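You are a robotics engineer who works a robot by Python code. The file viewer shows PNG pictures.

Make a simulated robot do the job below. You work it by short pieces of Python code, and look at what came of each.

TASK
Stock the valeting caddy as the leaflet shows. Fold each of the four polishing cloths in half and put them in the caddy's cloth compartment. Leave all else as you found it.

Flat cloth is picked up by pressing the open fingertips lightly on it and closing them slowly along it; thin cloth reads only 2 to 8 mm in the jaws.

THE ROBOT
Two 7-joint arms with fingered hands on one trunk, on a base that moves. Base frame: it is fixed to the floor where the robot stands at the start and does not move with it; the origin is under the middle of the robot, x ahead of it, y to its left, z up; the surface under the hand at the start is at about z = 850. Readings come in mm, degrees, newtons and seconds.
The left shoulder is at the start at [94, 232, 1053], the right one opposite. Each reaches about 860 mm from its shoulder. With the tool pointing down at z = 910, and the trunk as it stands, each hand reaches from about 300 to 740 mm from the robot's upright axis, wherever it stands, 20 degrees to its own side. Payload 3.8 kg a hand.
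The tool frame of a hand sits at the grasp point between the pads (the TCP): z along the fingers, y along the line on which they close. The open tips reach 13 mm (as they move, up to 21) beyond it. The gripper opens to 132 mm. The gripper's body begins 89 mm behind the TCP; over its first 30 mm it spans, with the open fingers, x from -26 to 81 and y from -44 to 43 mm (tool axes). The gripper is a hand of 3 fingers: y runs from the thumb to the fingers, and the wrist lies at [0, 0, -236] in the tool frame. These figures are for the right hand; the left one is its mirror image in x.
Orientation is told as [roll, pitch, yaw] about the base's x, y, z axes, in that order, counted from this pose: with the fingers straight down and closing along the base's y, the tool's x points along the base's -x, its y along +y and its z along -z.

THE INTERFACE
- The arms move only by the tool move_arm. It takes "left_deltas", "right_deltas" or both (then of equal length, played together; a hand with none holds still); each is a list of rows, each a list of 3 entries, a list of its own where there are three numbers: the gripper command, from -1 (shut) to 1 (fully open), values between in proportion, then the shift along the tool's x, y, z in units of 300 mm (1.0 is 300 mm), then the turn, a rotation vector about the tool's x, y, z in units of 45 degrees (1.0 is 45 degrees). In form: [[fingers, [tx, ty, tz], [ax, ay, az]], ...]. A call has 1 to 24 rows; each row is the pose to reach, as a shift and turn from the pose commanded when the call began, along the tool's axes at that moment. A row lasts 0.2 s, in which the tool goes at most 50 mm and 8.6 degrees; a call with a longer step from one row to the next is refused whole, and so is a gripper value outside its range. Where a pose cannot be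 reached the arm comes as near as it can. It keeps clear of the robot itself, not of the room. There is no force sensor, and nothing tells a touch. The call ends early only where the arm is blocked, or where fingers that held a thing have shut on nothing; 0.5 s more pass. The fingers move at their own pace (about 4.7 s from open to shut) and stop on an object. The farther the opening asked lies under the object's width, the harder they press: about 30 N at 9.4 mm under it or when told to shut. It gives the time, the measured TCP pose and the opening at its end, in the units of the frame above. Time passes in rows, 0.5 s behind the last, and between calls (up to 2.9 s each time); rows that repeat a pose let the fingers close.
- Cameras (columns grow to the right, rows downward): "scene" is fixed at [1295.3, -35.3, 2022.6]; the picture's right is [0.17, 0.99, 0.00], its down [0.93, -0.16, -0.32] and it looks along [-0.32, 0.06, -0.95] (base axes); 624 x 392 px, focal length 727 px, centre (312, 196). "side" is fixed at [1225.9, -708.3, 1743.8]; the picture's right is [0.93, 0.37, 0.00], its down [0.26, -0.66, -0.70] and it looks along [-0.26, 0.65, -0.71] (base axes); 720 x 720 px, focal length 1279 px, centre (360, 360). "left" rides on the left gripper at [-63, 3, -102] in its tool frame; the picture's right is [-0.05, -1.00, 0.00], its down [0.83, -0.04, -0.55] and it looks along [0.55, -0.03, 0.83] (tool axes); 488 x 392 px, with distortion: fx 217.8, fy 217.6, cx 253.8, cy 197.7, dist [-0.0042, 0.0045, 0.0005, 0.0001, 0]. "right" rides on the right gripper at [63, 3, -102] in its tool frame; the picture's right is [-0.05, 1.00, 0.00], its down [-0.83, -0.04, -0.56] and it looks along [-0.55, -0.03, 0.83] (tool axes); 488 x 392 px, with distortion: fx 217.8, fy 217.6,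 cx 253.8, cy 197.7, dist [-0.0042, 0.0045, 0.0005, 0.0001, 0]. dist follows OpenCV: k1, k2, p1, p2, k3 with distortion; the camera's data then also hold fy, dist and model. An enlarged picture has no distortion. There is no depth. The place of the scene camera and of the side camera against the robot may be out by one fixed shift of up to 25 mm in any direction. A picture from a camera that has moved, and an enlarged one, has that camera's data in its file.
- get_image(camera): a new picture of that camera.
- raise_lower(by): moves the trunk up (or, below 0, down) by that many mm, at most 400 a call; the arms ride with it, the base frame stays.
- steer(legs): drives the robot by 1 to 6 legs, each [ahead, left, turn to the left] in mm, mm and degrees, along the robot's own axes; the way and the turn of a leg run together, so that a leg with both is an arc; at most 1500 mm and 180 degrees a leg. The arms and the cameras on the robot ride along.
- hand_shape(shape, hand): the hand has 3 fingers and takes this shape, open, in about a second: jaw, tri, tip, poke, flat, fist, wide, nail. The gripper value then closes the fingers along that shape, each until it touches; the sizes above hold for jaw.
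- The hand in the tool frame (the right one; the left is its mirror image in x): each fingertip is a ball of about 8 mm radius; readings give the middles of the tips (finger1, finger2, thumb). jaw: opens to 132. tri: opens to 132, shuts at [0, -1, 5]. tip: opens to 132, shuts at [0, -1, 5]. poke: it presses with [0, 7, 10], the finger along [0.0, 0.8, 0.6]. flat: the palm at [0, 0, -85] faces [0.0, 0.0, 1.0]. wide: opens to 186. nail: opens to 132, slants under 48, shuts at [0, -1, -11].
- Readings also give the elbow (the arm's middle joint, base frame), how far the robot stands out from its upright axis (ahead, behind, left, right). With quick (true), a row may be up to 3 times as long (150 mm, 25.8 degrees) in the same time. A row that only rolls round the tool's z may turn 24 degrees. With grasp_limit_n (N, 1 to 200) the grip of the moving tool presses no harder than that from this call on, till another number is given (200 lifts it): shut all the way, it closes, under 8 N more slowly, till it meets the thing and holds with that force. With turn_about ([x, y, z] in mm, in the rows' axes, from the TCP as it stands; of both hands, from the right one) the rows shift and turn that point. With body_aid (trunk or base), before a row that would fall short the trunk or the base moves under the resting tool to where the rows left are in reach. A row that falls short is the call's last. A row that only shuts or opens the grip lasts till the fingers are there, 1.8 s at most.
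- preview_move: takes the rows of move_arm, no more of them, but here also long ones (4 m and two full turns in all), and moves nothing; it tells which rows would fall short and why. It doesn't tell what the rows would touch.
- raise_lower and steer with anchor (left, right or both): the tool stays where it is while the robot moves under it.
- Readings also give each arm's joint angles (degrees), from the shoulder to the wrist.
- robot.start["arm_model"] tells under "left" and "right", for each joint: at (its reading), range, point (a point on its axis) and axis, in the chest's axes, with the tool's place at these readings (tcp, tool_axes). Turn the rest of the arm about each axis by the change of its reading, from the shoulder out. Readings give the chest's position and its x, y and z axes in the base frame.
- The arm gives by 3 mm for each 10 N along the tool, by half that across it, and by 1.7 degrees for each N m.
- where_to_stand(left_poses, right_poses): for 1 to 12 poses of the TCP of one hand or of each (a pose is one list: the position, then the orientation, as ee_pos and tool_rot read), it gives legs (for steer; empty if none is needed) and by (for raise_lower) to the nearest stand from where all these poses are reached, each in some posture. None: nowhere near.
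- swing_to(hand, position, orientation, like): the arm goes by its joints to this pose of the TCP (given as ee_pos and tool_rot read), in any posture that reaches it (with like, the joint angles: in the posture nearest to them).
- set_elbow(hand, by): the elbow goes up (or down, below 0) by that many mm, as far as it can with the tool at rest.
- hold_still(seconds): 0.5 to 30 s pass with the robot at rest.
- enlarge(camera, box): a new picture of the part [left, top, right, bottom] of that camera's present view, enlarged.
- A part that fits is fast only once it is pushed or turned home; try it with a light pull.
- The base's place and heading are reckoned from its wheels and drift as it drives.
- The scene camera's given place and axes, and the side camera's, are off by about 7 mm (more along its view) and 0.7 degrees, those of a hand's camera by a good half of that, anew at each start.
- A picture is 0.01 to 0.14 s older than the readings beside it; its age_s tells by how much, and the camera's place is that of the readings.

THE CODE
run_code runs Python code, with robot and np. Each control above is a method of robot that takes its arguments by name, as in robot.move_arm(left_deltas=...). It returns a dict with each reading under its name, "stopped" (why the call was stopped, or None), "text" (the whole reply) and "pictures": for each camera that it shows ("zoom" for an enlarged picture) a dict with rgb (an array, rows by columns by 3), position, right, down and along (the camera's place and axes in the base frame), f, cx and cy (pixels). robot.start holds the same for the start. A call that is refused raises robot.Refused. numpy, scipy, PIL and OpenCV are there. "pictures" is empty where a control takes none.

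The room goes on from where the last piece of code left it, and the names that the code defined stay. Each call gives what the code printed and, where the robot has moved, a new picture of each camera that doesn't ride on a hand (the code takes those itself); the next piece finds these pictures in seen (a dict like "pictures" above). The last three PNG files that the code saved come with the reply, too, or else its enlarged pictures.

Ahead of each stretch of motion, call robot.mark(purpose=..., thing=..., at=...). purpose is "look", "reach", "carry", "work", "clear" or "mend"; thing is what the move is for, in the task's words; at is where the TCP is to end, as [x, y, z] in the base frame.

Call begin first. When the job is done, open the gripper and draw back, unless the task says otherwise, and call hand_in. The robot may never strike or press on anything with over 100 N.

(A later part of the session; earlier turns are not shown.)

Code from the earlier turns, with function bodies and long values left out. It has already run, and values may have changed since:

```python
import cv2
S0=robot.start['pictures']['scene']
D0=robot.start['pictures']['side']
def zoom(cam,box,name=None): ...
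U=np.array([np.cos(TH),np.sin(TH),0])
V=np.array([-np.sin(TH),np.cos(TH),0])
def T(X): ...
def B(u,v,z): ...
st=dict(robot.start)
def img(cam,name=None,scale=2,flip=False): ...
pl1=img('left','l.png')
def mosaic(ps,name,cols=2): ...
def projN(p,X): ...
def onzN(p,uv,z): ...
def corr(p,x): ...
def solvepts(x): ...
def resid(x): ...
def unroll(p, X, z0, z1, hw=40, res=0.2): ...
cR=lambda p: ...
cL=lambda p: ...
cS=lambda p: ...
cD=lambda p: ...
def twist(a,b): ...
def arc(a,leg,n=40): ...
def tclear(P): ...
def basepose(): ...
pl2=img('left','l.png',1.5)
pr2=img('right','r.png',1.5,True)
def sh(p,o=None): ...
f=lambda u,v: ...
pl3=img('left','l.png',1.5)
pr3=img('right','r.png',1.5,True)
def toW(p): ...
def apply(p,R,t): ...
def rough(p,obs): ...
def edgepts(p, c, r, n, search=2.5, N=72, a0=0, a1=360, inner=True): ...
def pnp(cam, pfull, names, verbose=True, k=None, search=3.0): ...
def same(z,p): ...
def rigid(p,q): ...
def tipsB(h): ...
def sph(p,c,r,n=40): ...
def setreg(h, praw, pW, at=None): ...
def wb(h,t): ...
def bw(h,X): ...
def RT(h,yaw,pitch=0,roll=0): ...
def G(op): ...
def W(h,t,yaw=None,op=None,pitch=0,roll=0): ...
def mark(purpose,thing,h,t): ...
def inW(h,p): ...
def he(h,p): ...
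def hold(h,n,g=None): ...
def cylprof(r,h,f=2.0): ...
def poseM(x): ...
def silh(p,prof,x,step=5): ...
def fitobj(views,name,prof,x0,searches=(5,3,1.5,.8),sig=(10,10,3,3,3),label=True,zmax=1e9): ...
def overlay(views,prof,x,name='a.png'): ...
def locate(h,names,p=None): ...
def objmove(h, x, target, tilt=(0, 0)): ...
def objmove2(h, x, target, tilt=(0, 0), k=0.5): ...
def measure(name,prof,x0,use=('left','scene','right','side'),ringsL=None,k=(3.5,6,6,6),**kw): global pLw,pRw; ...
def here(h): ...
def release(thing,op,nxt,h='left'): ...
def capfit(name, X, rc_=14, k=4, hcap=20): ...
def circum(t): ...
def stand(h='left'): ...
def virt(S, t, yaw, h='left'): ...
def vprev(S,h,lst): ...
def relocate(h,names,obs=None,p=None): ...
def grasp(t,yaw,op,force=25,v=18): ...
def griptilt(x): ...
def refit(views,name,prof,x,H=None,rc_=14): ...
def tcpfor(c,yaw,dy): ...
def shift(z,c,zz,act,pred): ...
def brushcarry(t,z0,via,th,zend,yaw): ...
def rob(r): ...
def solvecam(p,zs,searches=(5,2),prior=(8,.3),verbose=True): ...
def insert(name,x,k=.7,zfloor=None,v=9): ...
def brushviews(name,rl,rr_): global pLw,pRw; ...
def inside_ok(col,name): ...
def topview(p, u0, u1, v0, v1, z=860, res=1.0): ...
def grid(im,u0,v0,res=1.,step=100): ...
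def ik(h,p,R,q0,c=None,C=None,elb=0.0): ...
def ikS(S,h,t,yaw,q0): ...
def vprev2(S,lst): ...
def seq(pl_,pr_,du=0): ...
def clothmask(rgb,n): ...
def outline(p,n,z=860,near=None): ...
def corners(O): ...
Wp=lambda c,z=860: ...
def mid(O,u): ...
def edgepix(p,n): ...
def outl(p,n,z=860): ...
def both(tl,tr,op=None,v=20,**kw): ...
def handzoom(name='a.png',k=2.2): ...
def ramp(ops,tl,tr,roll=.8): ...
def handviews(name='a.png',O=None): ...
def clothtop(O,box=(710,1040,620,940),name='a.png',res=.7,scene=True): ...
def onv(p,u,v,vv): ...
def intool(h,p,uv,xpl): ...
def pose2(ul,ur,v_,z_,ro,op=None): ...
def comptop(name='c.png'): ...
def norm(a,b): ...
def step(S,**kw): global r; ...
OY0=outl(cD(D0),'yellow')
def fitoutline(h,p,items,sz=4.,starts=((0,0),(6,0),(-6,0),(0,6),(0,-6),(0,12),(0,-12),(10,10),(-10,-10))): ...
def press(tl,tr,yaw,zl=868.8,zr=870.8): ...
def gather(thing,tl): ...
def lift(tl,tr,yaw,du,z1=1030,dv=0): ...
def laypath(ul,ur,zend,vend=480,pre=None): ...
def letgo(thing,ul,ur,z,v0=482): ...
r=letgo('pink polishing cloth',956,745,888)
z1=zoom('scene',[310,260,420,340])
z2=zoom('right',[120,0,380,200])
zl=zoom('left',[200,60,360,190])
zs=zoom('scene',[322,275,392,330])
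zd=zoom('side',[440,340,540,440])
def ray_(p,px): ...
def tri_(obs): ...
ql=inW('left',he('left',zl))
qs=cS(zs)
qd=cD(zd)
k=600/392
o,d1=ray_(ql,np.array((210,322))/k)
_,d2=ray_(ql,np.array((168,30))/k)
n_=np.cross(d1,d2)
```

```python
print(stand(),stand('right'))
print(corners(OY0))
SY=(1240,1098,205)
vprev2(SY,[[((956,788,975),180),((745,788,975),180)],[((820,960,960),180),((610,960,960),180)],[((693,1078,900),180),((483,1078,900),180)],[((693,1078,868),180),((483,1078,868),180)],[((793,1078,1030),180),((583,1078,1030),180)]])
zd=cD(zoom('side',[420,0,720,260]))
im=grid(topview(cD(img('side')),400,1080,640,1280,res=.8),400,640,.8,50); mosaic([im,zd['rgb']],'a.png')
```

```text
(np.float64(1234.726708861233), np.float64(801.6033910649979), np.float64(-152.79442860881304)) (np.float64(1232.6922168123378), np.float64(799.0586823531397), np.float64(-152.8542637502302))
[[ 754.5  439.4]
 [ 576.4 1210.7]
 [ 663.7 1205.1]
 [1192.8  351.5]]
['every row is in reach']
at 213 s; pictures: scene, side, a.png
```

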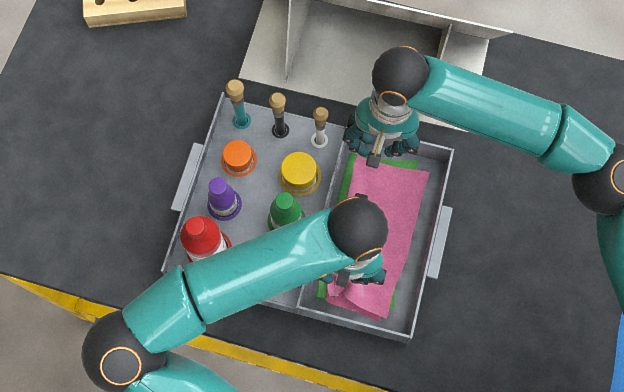

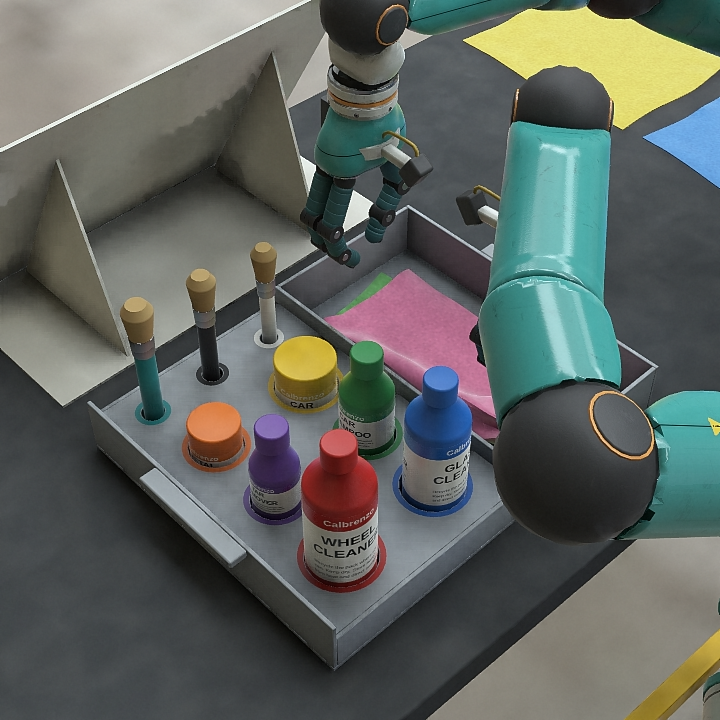

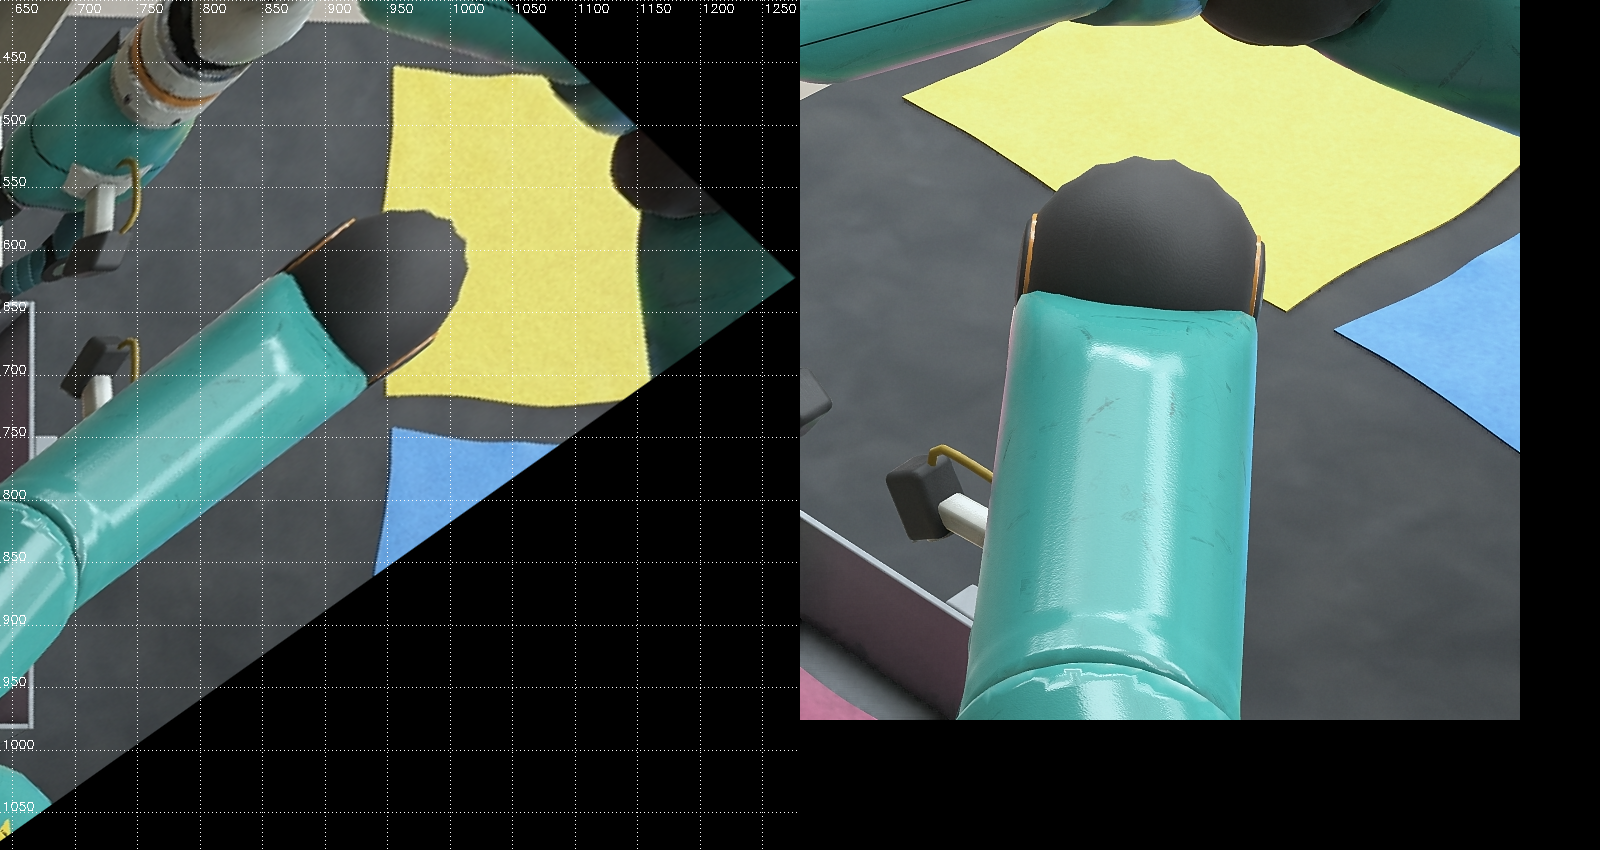

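```python
OYs=outl(cD(zoom('side',[420,0,720,260])),'yellow')
mark('reach','yellow polishing cloth','left',(703,1078,870))
step(SY)
print(here('left'),here('right'))
handviews('a.png')
```

```text
leg [-135. -264.   -2.] clear 162.71936517944914
t 217.5 stopped stopped in leg 1: the robot was blocked; the commanded pose is now the measured one base [1464.2, 348.4, -175.3] chest [1413.5, 346.6, 1036.6] trunk [-337.0, 144.0]
  left [1084.3, 167.1, 974.2] [1.9, -0.1, 157.2] open 20.8 q [139.9, 75.2, -78.2, 123.8, -61.8, 94.1, -37.5] elb [1187.0, -107.0, 1181.8]
  right [892.6, 249.6, 963.5] [2.0, 0.1, 157.4] open 22.3 q [136.6, 27.9, -78.0, 56.9, 105.1, -97.1, -2.6] elb [1045.8, 509.9, 1144.9]
(np.float64(1237.2485207586635), np.float64(921.5399595699955), np.float64(206.40557139118698))
[951.3 612.6 974.7] [740.5 616.3 975.2]
at 217 s; pictures: scene, side, a.png
```

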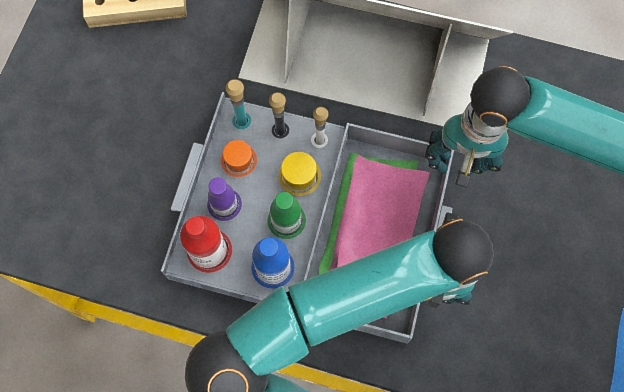

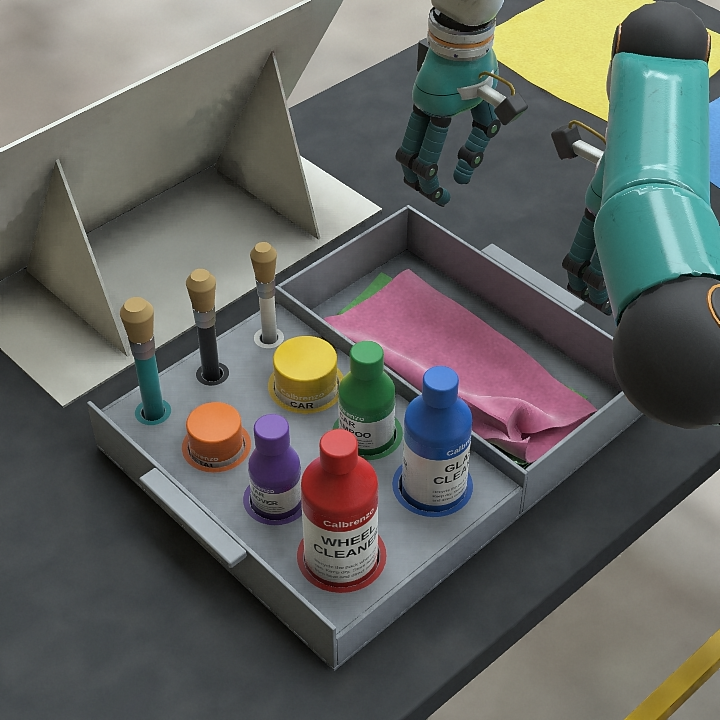

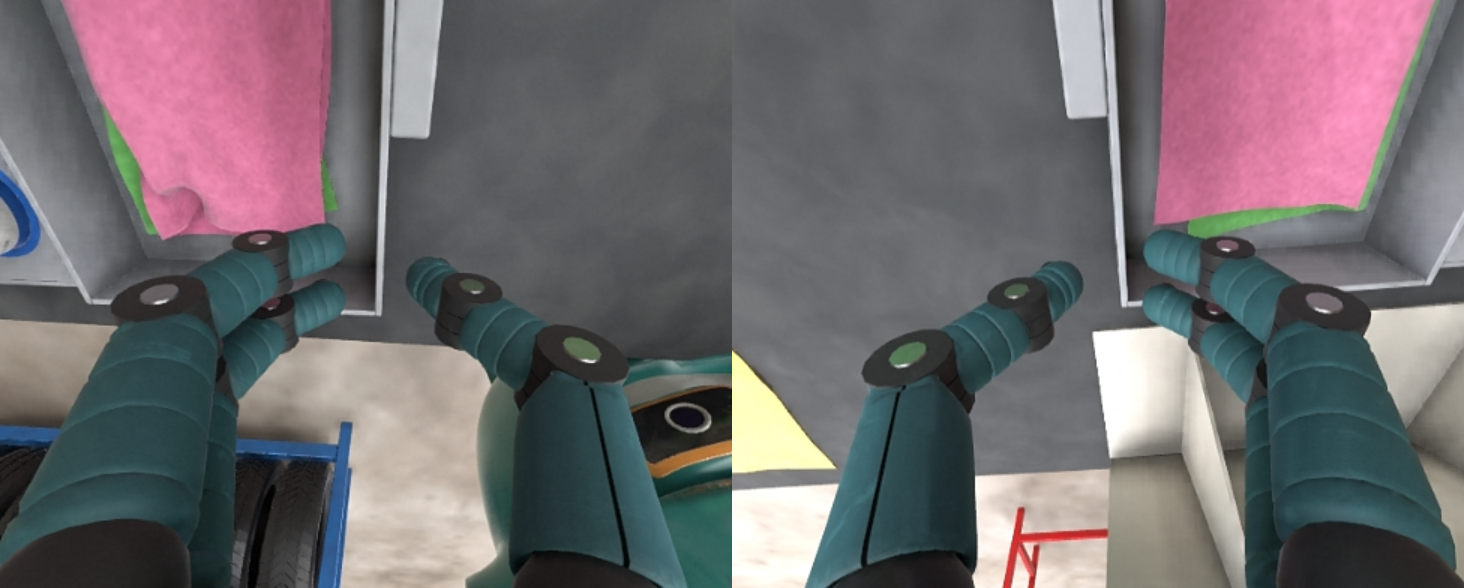

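```python
print(r['text'])
pl=img('left'); pr=img('right')
zl=zoom('left',[280,200,488,392]); 
mosaic([cv2.resize(zl['rgb'],None,fx=2,fy=2),cv2.resize(pl['rgb'],None,fx=2,fy=2)],'a.png')
```

```text
time_s: 217.5
left_ee_pos: [1084.3, 167.1, 974.2]
left_tool_rot: [1.9, -0.1, 157.2]
left_opening: 20.8
left_shape: jaw
left_fingertips: [[-12.4, 19.3, 5.8], [11.3, 18.8, 6.4], [-0.6, -20.1, 4.6]]
left_joint angles: [139.9, 75.2, -78.2, 123.8, -61.8, 94.1, -37.5]
left_elbow: [1187.0, -107.0, 1181.8]
right_ee_pos: [892.6, 249.6, 963.5]
right_tool_rot: [2.0, 0.1, 157.4]
right_opening: 22.3
right_shape: jaw
right_fingertips: [[12.2, 19.4, 4.6], [-12.3, 19.0, 5.4], [-0.2, -19.4, 3.5]]
right_joint angles: [136.6, 27.9, -78.0, 56.9, 105.1, -97.1, -2.6]
right_elbow: [1045.8, 509.9, 1144.9]
trunk travel left (down, up): [-337.0, 144.0]
robot x, y, heading: [1464.2, 348.4, -175.3]
stands out: [620.0, 280.0, 500.0, 300.0]
chest position: [1413.5, 346.6, 1036.6]
chest axes: [[-0.8626, -0.0701, -0.5011], [0.081, -0.9967, 0.0], [-0.4994, -0.0406, 0.8654]]
stopped in leg 1: the robot was blocked; the commanded pose is now the measured one
at 217 s; pictures: a.png
```

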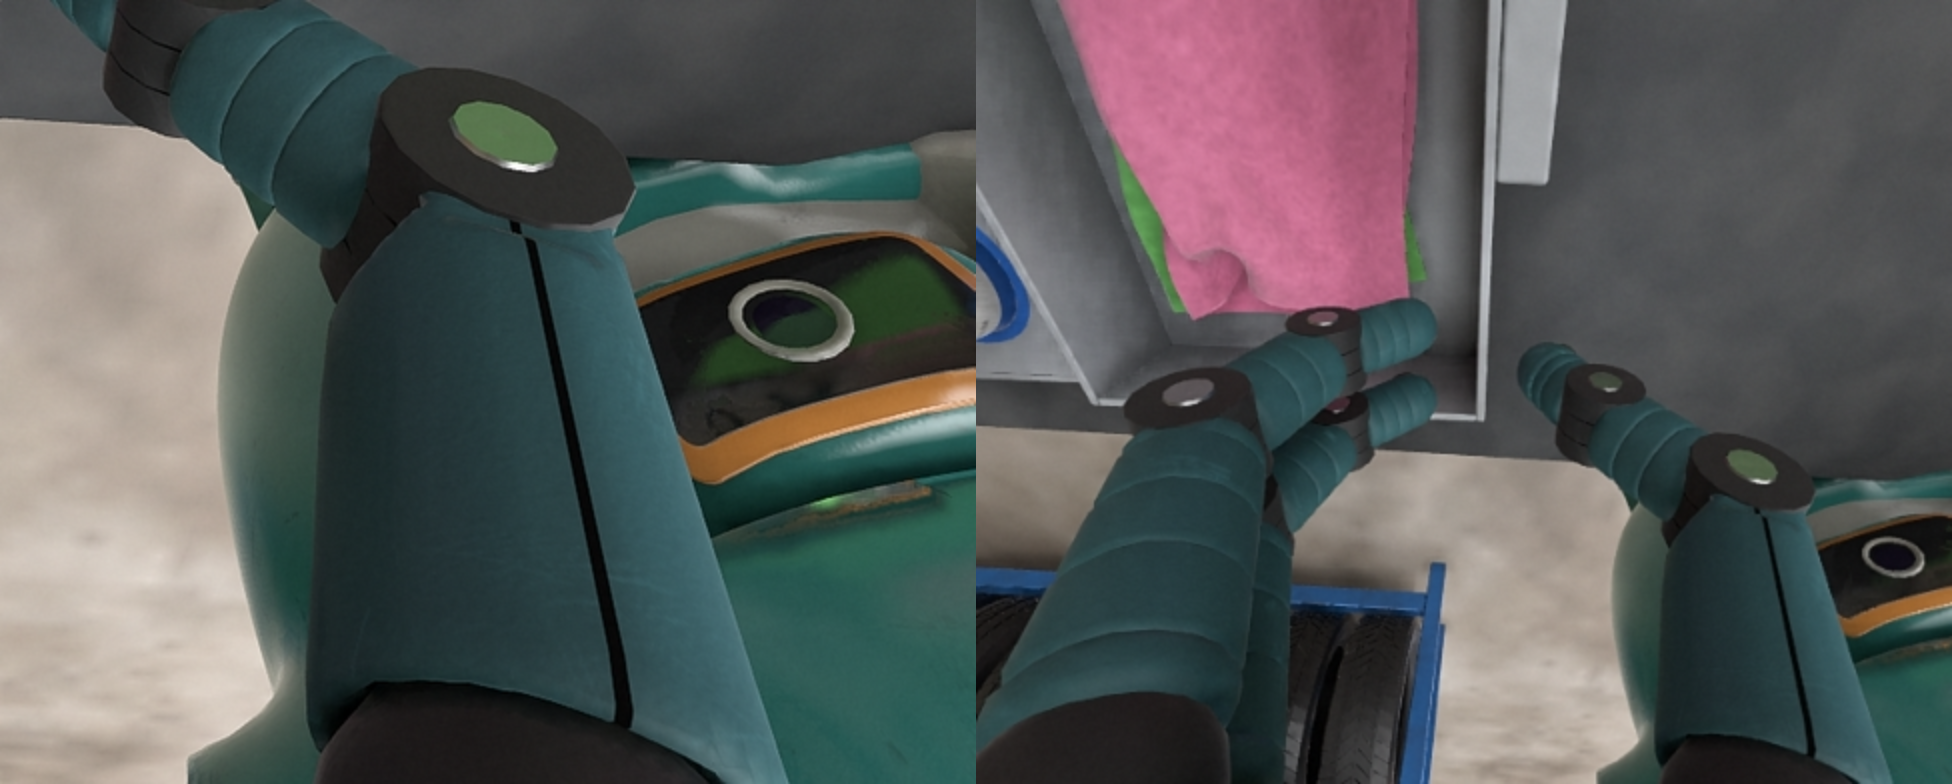

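```python
zs=cS(zoom('scene',[0,230,260,392])); zd=cD(zoom('side',[420,420,720,720]))
mosaic([cv2.resize(zs['rgb'],None,fx=1.6,fy=1.6),zd['rgb'],cv2.resize(S0['rgb'],None,fx=1.5,fy=1.5),D0['rgb']],'a.png',2)
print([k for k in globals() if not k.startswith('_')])
```

```text
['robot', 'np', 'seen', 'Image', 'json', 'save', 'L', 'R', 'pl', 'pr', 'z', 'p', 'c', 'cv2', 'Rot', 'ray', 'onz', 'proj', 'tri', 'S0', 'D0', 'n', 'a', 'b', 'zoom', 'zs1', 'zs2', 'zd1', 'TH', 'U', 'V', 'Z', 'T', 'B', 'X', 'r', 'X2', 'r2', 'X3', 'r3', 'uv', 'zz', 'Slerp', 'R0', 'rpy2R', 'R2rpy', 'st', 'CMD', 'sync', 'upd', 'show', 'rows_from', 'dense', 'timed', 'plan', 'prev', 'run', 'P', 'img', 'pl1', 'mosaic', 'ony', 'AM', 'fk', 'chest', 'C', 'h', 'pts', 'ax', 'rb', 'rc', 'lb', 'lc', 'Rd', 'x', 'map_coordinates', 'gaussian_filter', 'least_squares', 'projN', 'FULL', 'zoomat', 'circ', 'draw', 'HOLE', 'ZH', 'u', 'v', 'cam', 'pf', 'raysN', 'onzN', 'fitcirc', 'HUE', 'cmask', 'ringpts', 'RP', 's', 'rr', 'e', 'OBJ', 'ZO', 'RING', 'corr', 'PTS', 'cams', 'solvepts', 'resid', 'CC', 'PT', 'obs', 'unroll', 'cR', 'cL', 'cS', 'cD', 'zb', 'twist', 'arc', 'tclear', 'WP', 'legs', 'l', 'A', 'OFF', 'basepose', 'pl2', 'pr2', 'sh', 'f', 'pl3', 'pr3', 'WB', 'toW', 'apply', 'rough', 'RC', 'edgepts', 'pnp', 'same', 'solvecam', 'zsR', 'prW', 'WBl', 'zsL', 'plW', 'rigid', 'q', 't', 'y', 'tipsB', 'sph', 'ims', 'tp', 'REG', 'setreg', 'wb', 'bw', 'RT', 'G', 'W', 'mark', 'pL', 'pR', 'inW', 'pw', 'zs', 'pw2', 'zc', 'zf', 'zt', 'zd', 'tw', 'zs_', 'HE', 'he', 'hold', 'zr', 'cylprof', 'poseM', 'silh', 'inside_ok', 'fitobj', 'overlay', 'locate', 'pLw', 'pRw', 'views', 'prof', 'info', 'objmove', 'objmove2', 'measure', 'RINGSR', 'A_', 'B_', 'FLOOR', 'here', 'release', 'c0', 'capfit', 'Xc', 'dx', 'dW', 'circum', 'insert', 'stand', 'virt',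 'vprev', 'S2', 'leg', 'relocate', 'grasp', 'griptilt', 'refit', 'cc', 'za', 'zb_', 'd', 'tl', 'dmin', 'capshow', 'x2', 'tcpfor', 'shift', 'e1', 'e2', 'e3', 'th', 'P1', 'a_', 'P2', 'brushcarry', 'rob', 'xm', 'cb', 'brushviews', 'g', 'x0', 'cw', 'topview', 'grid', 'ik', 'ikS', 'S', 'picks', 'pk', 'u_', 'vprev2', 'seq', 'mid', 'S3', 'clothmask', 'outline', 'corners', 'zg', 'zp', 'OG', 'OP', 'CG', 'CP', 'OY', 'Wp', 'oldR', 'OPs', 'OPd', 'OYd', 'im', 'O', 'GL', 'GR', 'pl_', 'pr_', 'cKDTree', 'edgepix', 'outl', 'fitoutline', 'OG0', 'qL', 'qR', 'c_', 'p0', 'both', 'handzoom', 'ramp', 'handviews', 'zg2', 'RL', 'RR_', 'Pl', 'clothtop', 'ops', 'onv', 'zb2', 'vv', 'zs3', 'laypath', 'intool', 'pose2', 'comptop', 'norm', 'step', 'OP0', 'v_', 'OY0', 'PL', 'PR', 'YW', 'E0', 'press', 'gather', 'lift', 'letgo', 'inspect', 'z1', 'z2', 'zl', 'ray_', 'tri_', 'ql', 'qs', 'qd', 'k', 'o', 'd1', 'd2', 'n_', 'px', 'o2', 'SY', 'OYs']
at 217 s; pictures: a.png
```

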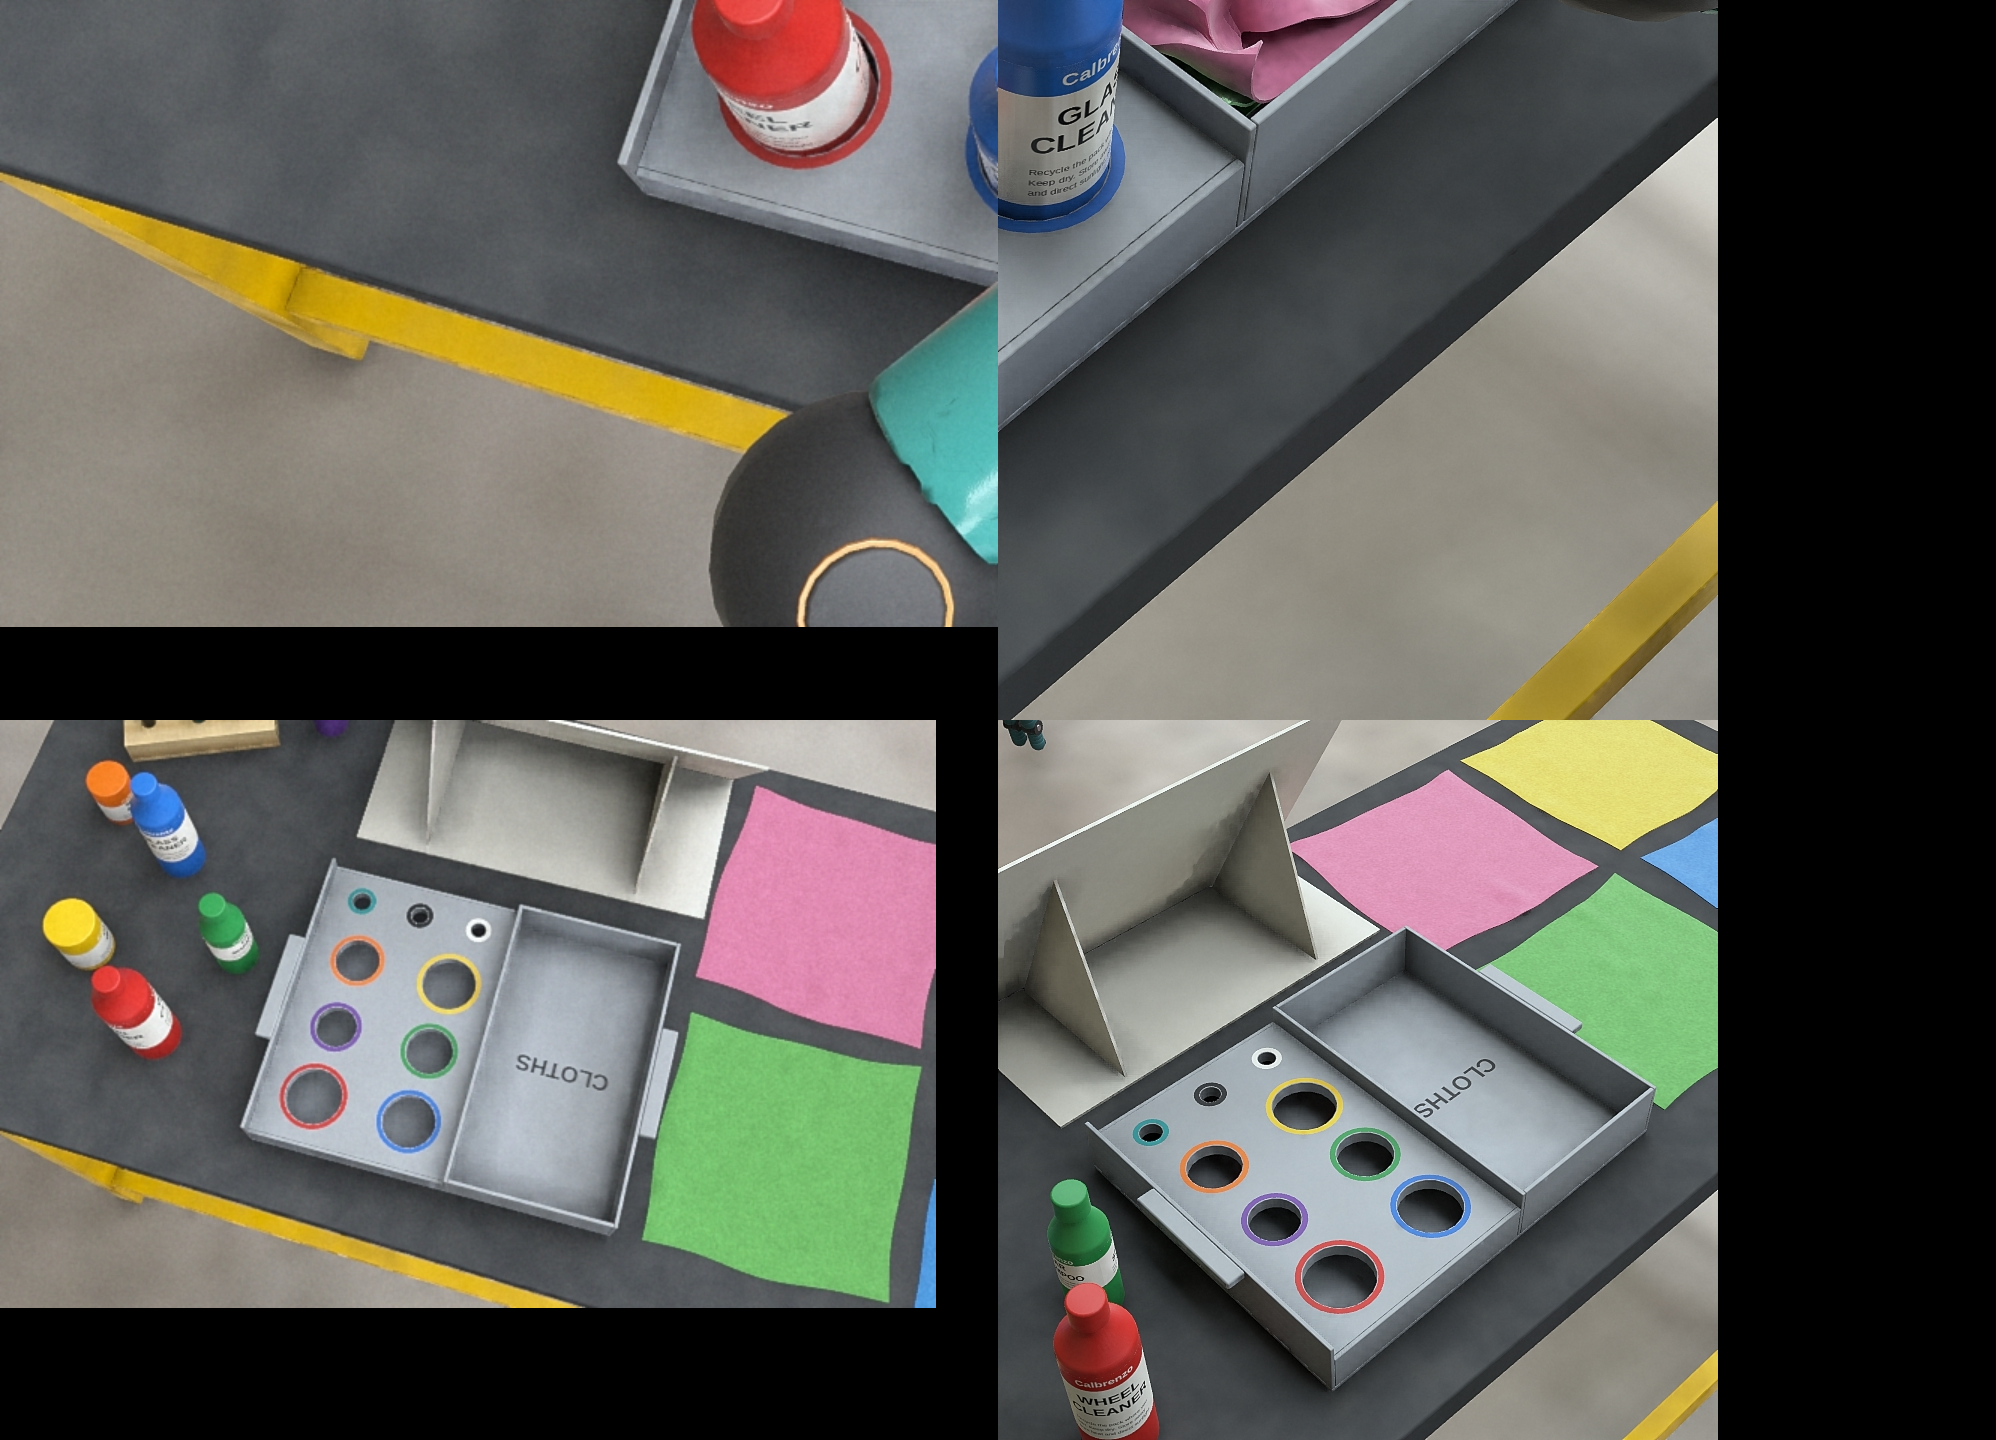

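```python
for px in[(360,360),(368,342),(310,345)]:
    print('foot',T(onzN(zs,np.array([px])/1.6,0)[0]).round())
# rail: edges as lines along v
def lineuz(obs):
    A=[];b=[]
    for p,px in obs:
        o,d=ray_(p,px);o=T(o);d=np.array([d@U,d@V,d[2]]); A.append([d[2],-d[0]]); b.append(d[2]*o[0]-d[0]*o[2])
    return np.linalg.lstsq(np.array(A),np.array(b),rcond=None)[0].round()
print('rail outer bottom',lineuz([(zs,np.array((600,408))/1.6),(zd,(1717-998,600))]))
print('rail outer top',lineuz([(zs,np.array((600,403))/1.6),(zd,(1717-998,570))]))
o,d=ray_(zs,np.array((288,308))/1.6);print([T(o+d*(z_-o[2])/d[2]).round() for z_ in(100,150,200,250,300)])
o,d=ray_(zs,np.array((2,178))/1.6);print([T(o+d*(z_-o[2])/d[2]).round() for z_ in(600,700,800,830)])
s0=cS(S0); print('table end',T(onzN(s0,np.array([(35,2),(2,68)]),857.5)[0]).round(),T(onzN(s0,np.array([(35,2),(2,68)]),857.5)[1]).round())
for n_,p_ in(('pl',pl1),('pl2',pl2),('pr2',pr2),('pl3',pl3),('pr3',pr3)): print(n_,T(np.array(p_['position'])).round())
mosaic([p_['rgb'] for p_ in(pl1,pl2,pr2,pl3,pr3,robot.start['pictures']['left'],robot.start['pictures']['right'])],'a.png',4)
```

```text
foot [1045. -154.    0.]
foot [1032. -153.    0.]
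foot [1045. -193.    0.]
rail outer bottom [1032.  -12.]
rail outer top [1034.   56.]
[array([1032., -182.,  100.]), array([1036., -164.,  150.]), array([1040., -147.,  200.]), array([1044., -129.,  250.]), array([1048., -111.,  300.])]
[array([1048., -172.,  600.]), array([1058., -125.,  700.]), array([1068.,  -78.,  800.]), array([1071.,  -64.,  830.])]
table end [ 576. -189.  858.] [ 720. -195.  858.]
pl [ 258.  403. 1257.]
pl2 [ 370. -217. 1257.]
pr2 [ 723. -396. 1188.]
pl3 [ 912.   29. 1257.]
pr3 [1010.  413. 1188.]
at 217 s; pictures: a.png
```

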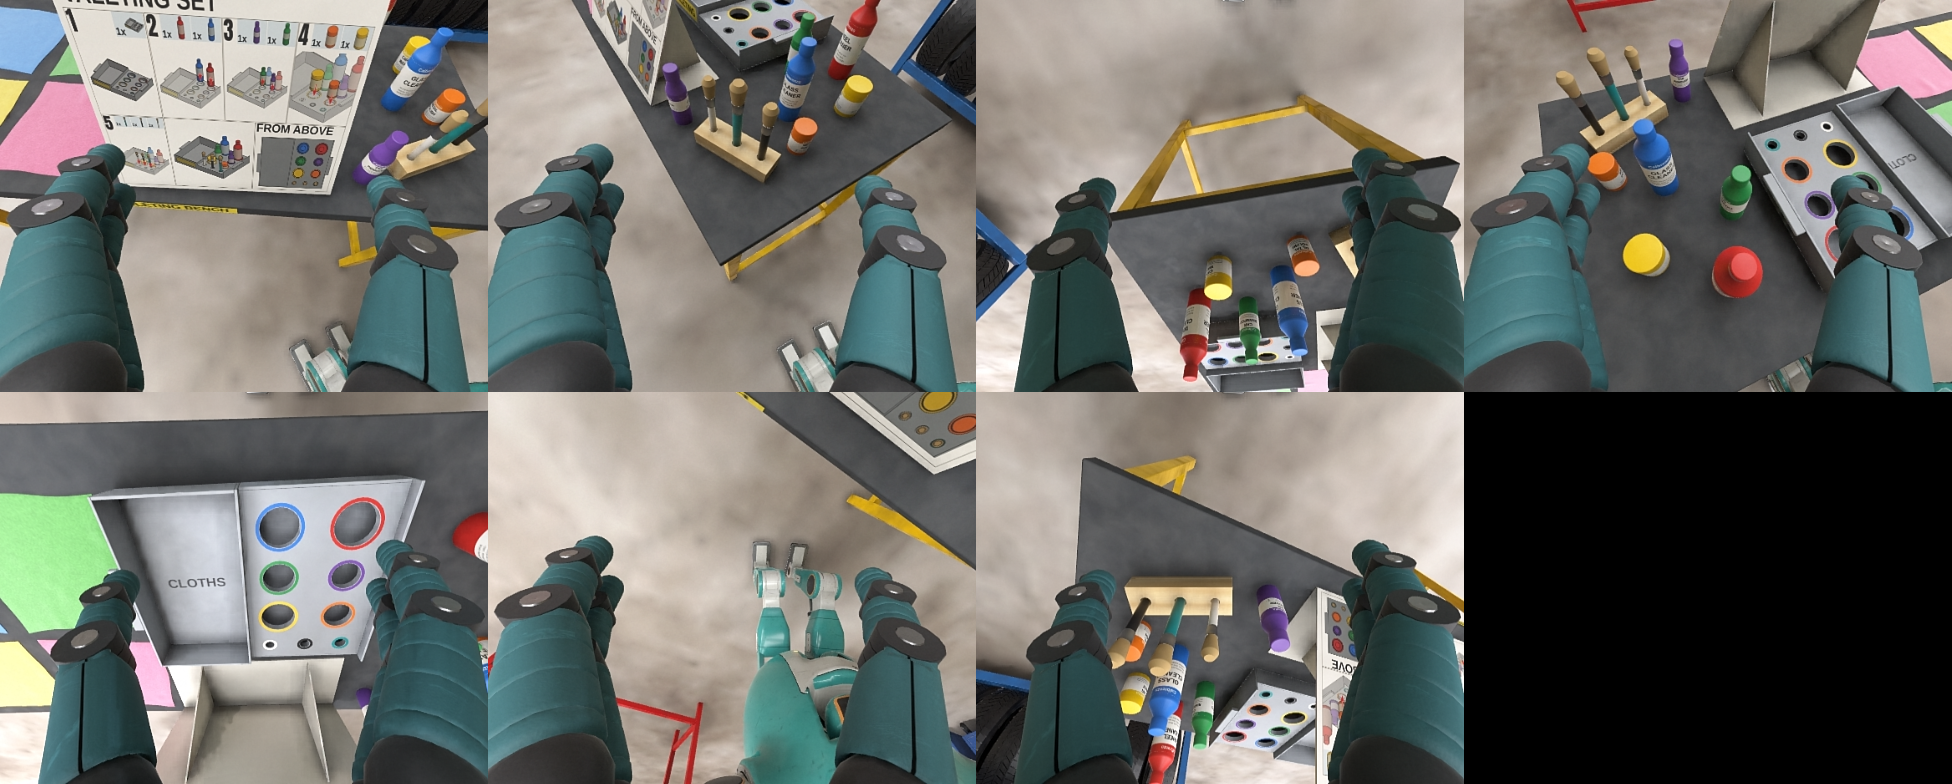

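```python
p0=robot.start['pictures']['left']
for px in[(274,150),(312,152),(272,200),(335,200),(285,262),(340,255)]:
    print(px,[onzN(p0,np.array([px]),z_)[0].round() for z_ in(20,200,450)])
pl=img('left');pr=img('right')
c1=cv2.resize(p0['rgb'][130:392,200:420],None,fx=3,fy=3)
ims=[c1]
for h,p in(('left',pl),('right',pr)):
    q=inW(h,he(h,p)); im=cv2.resize(p['rgb'],None,fx=2,fy=2)
    for t_ in[(1008.8,613.9,916.5),(1008,436,916.5),(691,613,916),(691,436,916)]+[(1073,v_,857.5) for v_ in range(400,1000,50)]+[(385,v_,857.5) for v_ in range(400,1300,50)]:
        x_,y_=projN(q,B(*t_))[0]*2
        if abs(x_)<3000 and abs(y_)<3000: cv2.circle(im,(int(x_),int(y_)),3,(255,0,0),-1)
    ims.append(im)
mosaic(ims[1:],'a.png'); mosaic(ims[:1],'b.png')
```

```text
(274, 150) [array([113., 104.,  20.]), array([180., 125., 200.]), array([273., 155., 450.])]
(312, 152) [array([112., -99.,  20.]), array([179., -45., 200.]), array([273.,  31., 450.])]
(272, 200) [array([-205.,   84.,   20.]), array([-86., 108., 200.]), array([ 79., 142., 450.])]
(335, 200) [array([-186., -300.,   20.]), array([ -70., -213.,  200.]), array([ 91., -92., 450.])]
(285, 262) [array([-758.,  -68.,   20.]), array([-548.,  -19.,  200.]), array([-258.,   50.,  450.])]
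(340, 255) [array([-662., -460.,   20.]), array([-468., -347.,  200.]), array([-199., -189.,  450.])]
at 217 s; pictures: a.png, b.png
```

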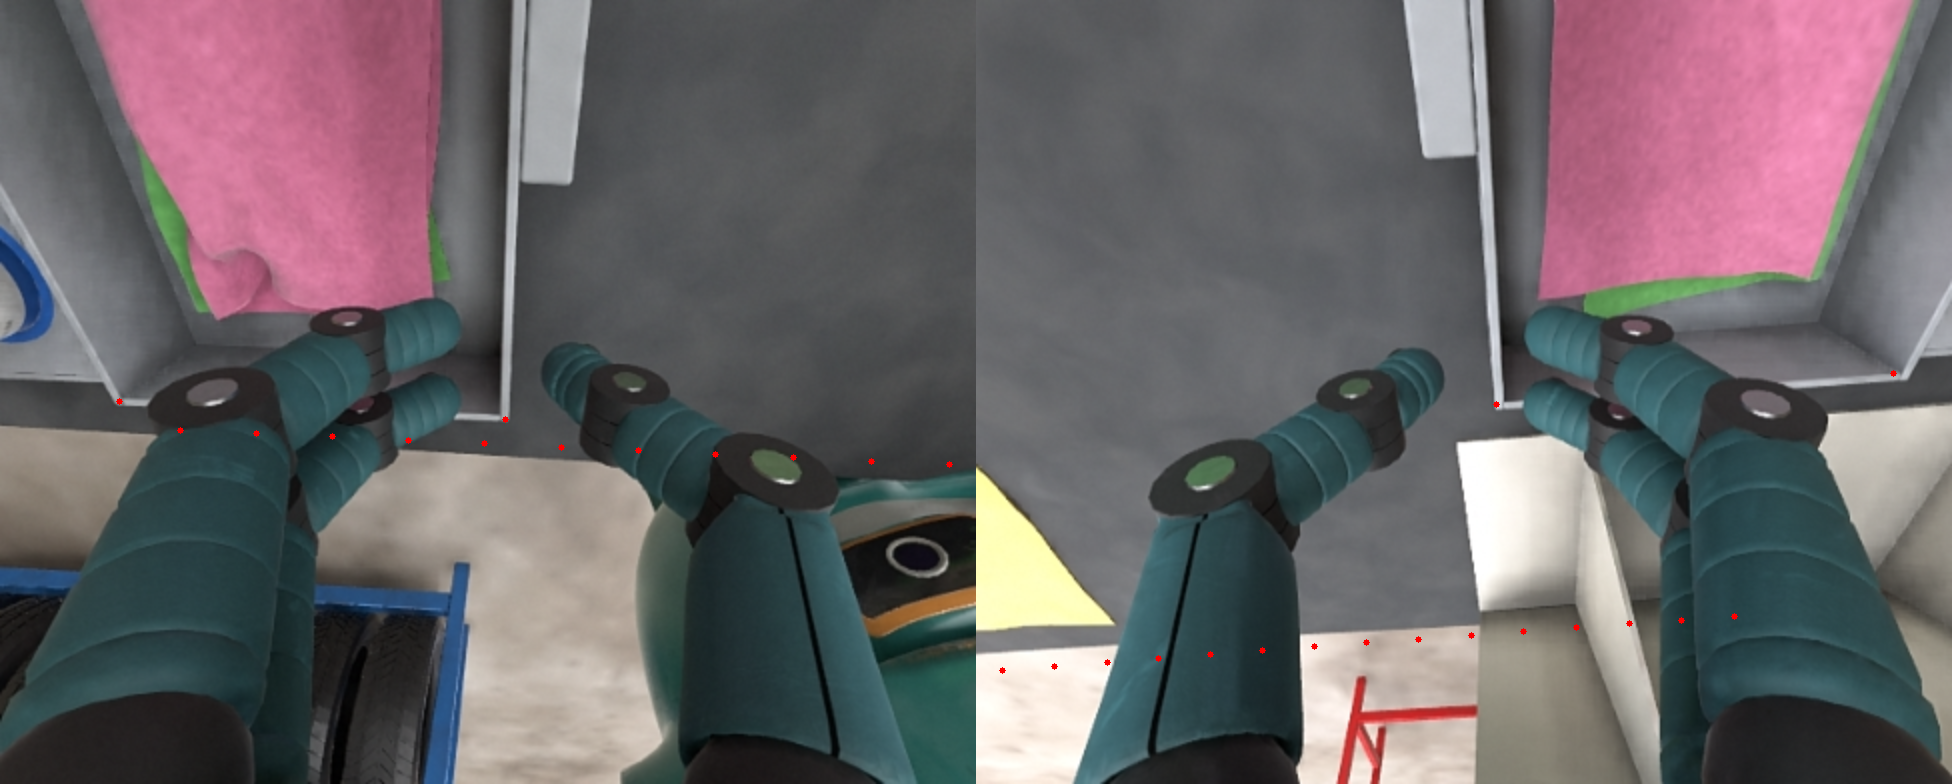

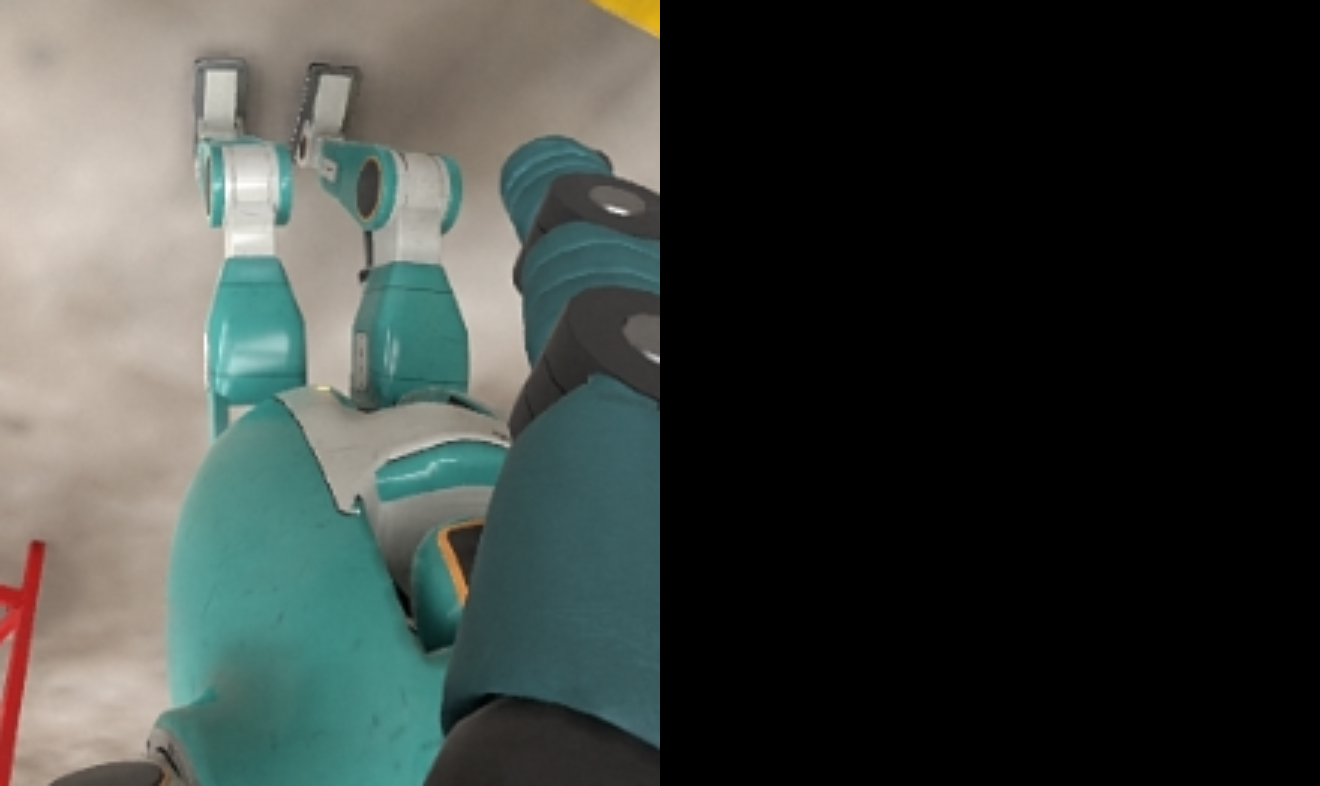

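```python
qL0=np.array(st['left_joint angles']); qR0=np.array(st['right_joint angles'])
print('--- yellow, fold along u')
for S in[(1245,915,190),(1245,915,183),(1245,915,197)]:
    print(S); ikS(S,'left',(701,1078,868),180,qL0); ikS(S,'right',(483,1078,862),180,qR0)
print('--- yellow, fold along v')
for S in[(1262,900,165),(1262,900,175),(1262,900,185),(1275,900,175)]:
    print(S); ikS(S,'left',(590,970,868),90,qL0); ikS(S,'right',(590,1188,862),90,qR0)
print('--- blue, fold along v')
for S in[(1275,900,165),(1275,900,175),(1275,900,185),(1275,900,195)]:
    print(S); ikS(S,'left',(880,958,868),90,qL0); ikS(S,'right',(880,1178,862),90,qR0)
print('--- lay')
for S in[(1275,900,227),(1262,880,220),(1262,850,213)]:
    print(S); ikS(S,'left',(960,480,890),180,qL0); ikS(S,'right',(742,480,885),180,qR0);ikS(S,'left',(950,720,1020),180,qL0); ikS(S,'right',(732,720,1015),180,qR0)
```

```text
--- yellow, fold along u
(1245, 915, 190)
   left (701, 1078, 868) rf [ 507. -255.] q [139. -15. -88.  11. -69.  90. -45.] err 13.4 elbow [ 945.  875. 1077.]
   right (483, 1078, 862) rf [ 722. -293.] q [122.  37. -85.  11.  99. -92. -80.] err 7.3 elbow [ 791. 1103. 1071.]
(1245, 915, 183)
   left (701, 1078, 868) rf [ 535. -191.] q [136.  -1. -88.  30. -70.  90. -35.] err 0.1 elbow [ 893.  849. 1093.]
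   right (483, 1078, 862) rf [ 752. -203.] q [123.  29. -85.  11.  99. -89. -79.] err 26.9 elbow [ 818. 1111. 1070.]
(1245, 915, 197)
   left (701, 1078, 868) rf [ 473. -315.] q [142. -20. -88.  11. -67.  86. -47.] err 31.6 elbow [ 971.  866. 1076.]
   right (483, 1078, 862) rf [ 681. -379.] q [118.  58. -83.  37.  99. -92. -68.] err 0.0 elbow [ 770. 1163. 1080.]
--- yellow, fold along v
(1262, 900, 165)
   left (590, 970, 868) rf [667. 106.] q [ 126.   38.  -87.   48.  -77.   90. -128.] err 0.0 elbow [ 796.  753. 1096.]
   right (590, 1188, 862) rf [ 724. -104.] q [126.  21. -85.  11. 100. -91.   2.] err 15.6 elbow [ 910. 1169. 1071.]
(1262, 900, 175)
   left (590, 970, 868) rf [676. -11.] q [ 130.   10.  -89.   11.  -75.   92. -147.] err 7.6 elbow [ 863.  825. 1075.]
   right (590, 1188, 862) rf [ 695. -228.] q [122.  45. -85.  40. 101. -91.  16.] err 0.0 elbow [ 884. 1242. 1084.]
(1262, 900, 185)
   left (590, 970, 868) rf [ 663. -128.] q [ 132.    1.  -88.   11.  -74.   86. -147.] err 37.8 elbow [ 903.  808. 1074.]
   right (590, 1188, 862) rf [ 644. -345.] q [119.  67. -86.  61. 102. -89.  25.] err 0.0 elbow [ 873. 1286. 1097.]
(1275, 900, 175)
   left (590, 970, 868) rf [688. -10.] q [ 129.   11.  -89.   11.  -75.   91. -147.] err 15.6 elbow [ 875.  823. 1075.]
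   right (590, 1188, 862) rf [ 707. -227.] q [122.  40. -85.  28. 100. -92.  10.] err 0.0 elbow [ 888. 1210. 1079.]
--- blue, fold along v
(1275, 900, 165)
   left (880, 958, 868) rf [397.  46.] q [129.  54. -81. 120. -77.  83. -71.] err 0.0 elbow [ 813.  668. 1129.]
   right (880, 1178, 862) rf [ 453. -166.] q [125.  73. -85. 118. 103. -83.  56.] err 0.0 elbow [1068. 1409. 1125.]
(1275, 900, 175)
   left (880, 958, 868) rf [399. -23.] q [131.  41. -81. 111. -77.  84. -78.] err 0.0 elbow [ 848.  662. 1127.]
   right (880, 1178, 862) rf [ 418. -243.] q [124.  89. -87. 127. 103. -82.  59.] err 0.0 elbow [1056. 1417. 1130.]
(1275, 900, 185)
   left (880, 958, 868) rf [388. -92.] q [133.  29. -81. 100. -77.  84. -86.] err 0.0 elbow [ 888.  660. 1125.]
   right (880, 1178, 862) rf [ 369. -311.] q [124. 106. -89. 135. 103. -82.  60.] err 0.0 elbow [1055. 1418. 1130.]
(1275, 900, 195)
   left (880, 958, 868) rf [ 367. -158.] q [135.  18. -81.  90. -76.  84. -94.] err 0.0 elbow [ 931.  664. 1124.]
   right (880, 1178, 862) rf [ 310. -371.] q [124. 125. -91. 142. 103. -84.  57.] err 0.0 elbow [1066. 1410. 1122.]
--- lay
(1275, 900, 227)
   left (960, 480, 890) rf [522.  56.] q [130.  51. -84.  93. -75.  87. -67.] err 0.0 elbow [1246.  391. 1131.]
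   right (742, 480, 885) rf [ 671. -103.] q [126.  37. -83.  45. 101. -93.  -7.] err 0.0 elbow [ 809.  771. 1097.]
   left (950, 720, 1020) rf [ 353. -115.] q [151.  29. -76.  91. -59.  93. -40.] err 0.0 elbow [1161.  510. 1223.]
   right (732, 720, 1015) rf [ 502. -274.] q [ 134.   82.  -77.   97.  112. -105.    4.] err 0.0 elbow [ 739. 1006. 1162.]
(1262, 880, 220)
   left (960, 480, 890) rf [488. 112.] q [129.  62. -84. 106. -75.  86. -59.] err 0.0 elbow [1229.  350. 1135.]
   right (742, 480, 885) rf [655. -28.] q [128.  27. -83.  40. 101. -93.  -9.] err 0.0 elbow [ 819.  768. 1096.]
   left (950, 720, 1020) rf [342. -78.] q [151.  35. -76. 100. -57.  91. -31.] err 0.0 elbow [1126.  479. 1230.]
   right (732, 720, 1015) rf [ 509. -218.] q [ 135.   74.  -76.   95.  112. -104.    4.] err 0.0 elbow [ 740. 1007. 1166.]
(1262, 850, 213)
   left (960, 480, 890) rf [455. 146.] q [129.  70. -84. 116. -74.  85. -50.] err 0.0 elbow [1206.  311. 1139.]
   right (742, 480, 885) rf [638.  27.] q [130.  20. -82.  36. 101. -93. -13.] err 0.0 elbow [ 836.  763. 1095.]
   left (950, 720, 1020) rf [332. -61.] q [152.  39. -76. 104. -55.  90. -23.] err 0.0 elbow [1090.  456. 1236.]
   right (732, 720, 1015) rf [ 515. -180.] q [ 135.   68.  -75.   93.  111. -104.    1.] err 0.0 elbow [ 756. 1007. 1167.]
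at 217 s; pictures: none, as the robot has not moved
```

```python
names=[k for k,v_ in list(globals().items()) if isinstance(v_,dict) and 'rgb' in v_ and v_['rgb'].shape[:2]==(392,488)]
seenid=set(); keep=[]
for k in names:
    v_=globals()[k]; hsh=hash(v_['rgb'][::16,::16].tobytes())
    if hsh in seenid: continue
    seenid.add(hsh); keep.append(k)
print([(k,T(np.array(globals()[k]['position'])).round().tolist()) for k in keep])
mosaic([globals()[k]['rgb'] for k in keep],'a.png',5)
mosaic([cv2.resize(pl1['rgb'][150:330,0:200],None,fx=4,fy=4)],'b.png')
```

```text
[('pl', [854.0, 601.0, 1076.0]), ('pr', [769.0, 601.0, 1065.0]), ('pl1', [258.0, 403.0, 1257.0]), ('rb', [312.0, 10.0, 1188.0]), ('rc', [312.0, 10.0, 1188.0]), ('lb', [258.0, 403.0, 1257.0]), ('lc', [258.0, 403.0, 1257.0]), ('pf', [312.0, 10.0, 1188.0]), ('pl2', [370.0, -217.0, 1257.0]), ('pr2', [723.0, -396.0, 1188.0]), ('pl3', [912.0, 29.0, 1257.0]), ('pr3', [1010.0, 413.0, 1188.0]), ('pL', [582.0, 752.0, 998.0]), ('pR', [496.0, 756.0, 989.0]), ('pw', [520.0, 55.0, 1155.0]), ('pw2', [865.0, 70.0, 1176.0]), ('zc', [466.0, 105.0, 1071.0]), ('zf', [836.0, 65.0, 1174.0]), ('zt', [836.0, 65.0, 1174.0]), ('zr', [853.0, 761.0, 1142.0]), ('pLw', [896.0, 486.0, 1178.0]), ('pRw', [1104.0, 828.0, 1150.0]), ('qL', [895.0, 499.0, 994.0]), ('qR', [806.0, 497.0, 992.0]), ('p0', [380.0, 431.0, 1123.0]), ('z2', [780.0, 478.0, 1065.0]), ('zl', [854.0, 601.0, 1076.0]), ('ql', [895.0, 494.0, 1076.0])]
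at 217 s; pictures: b.png
```

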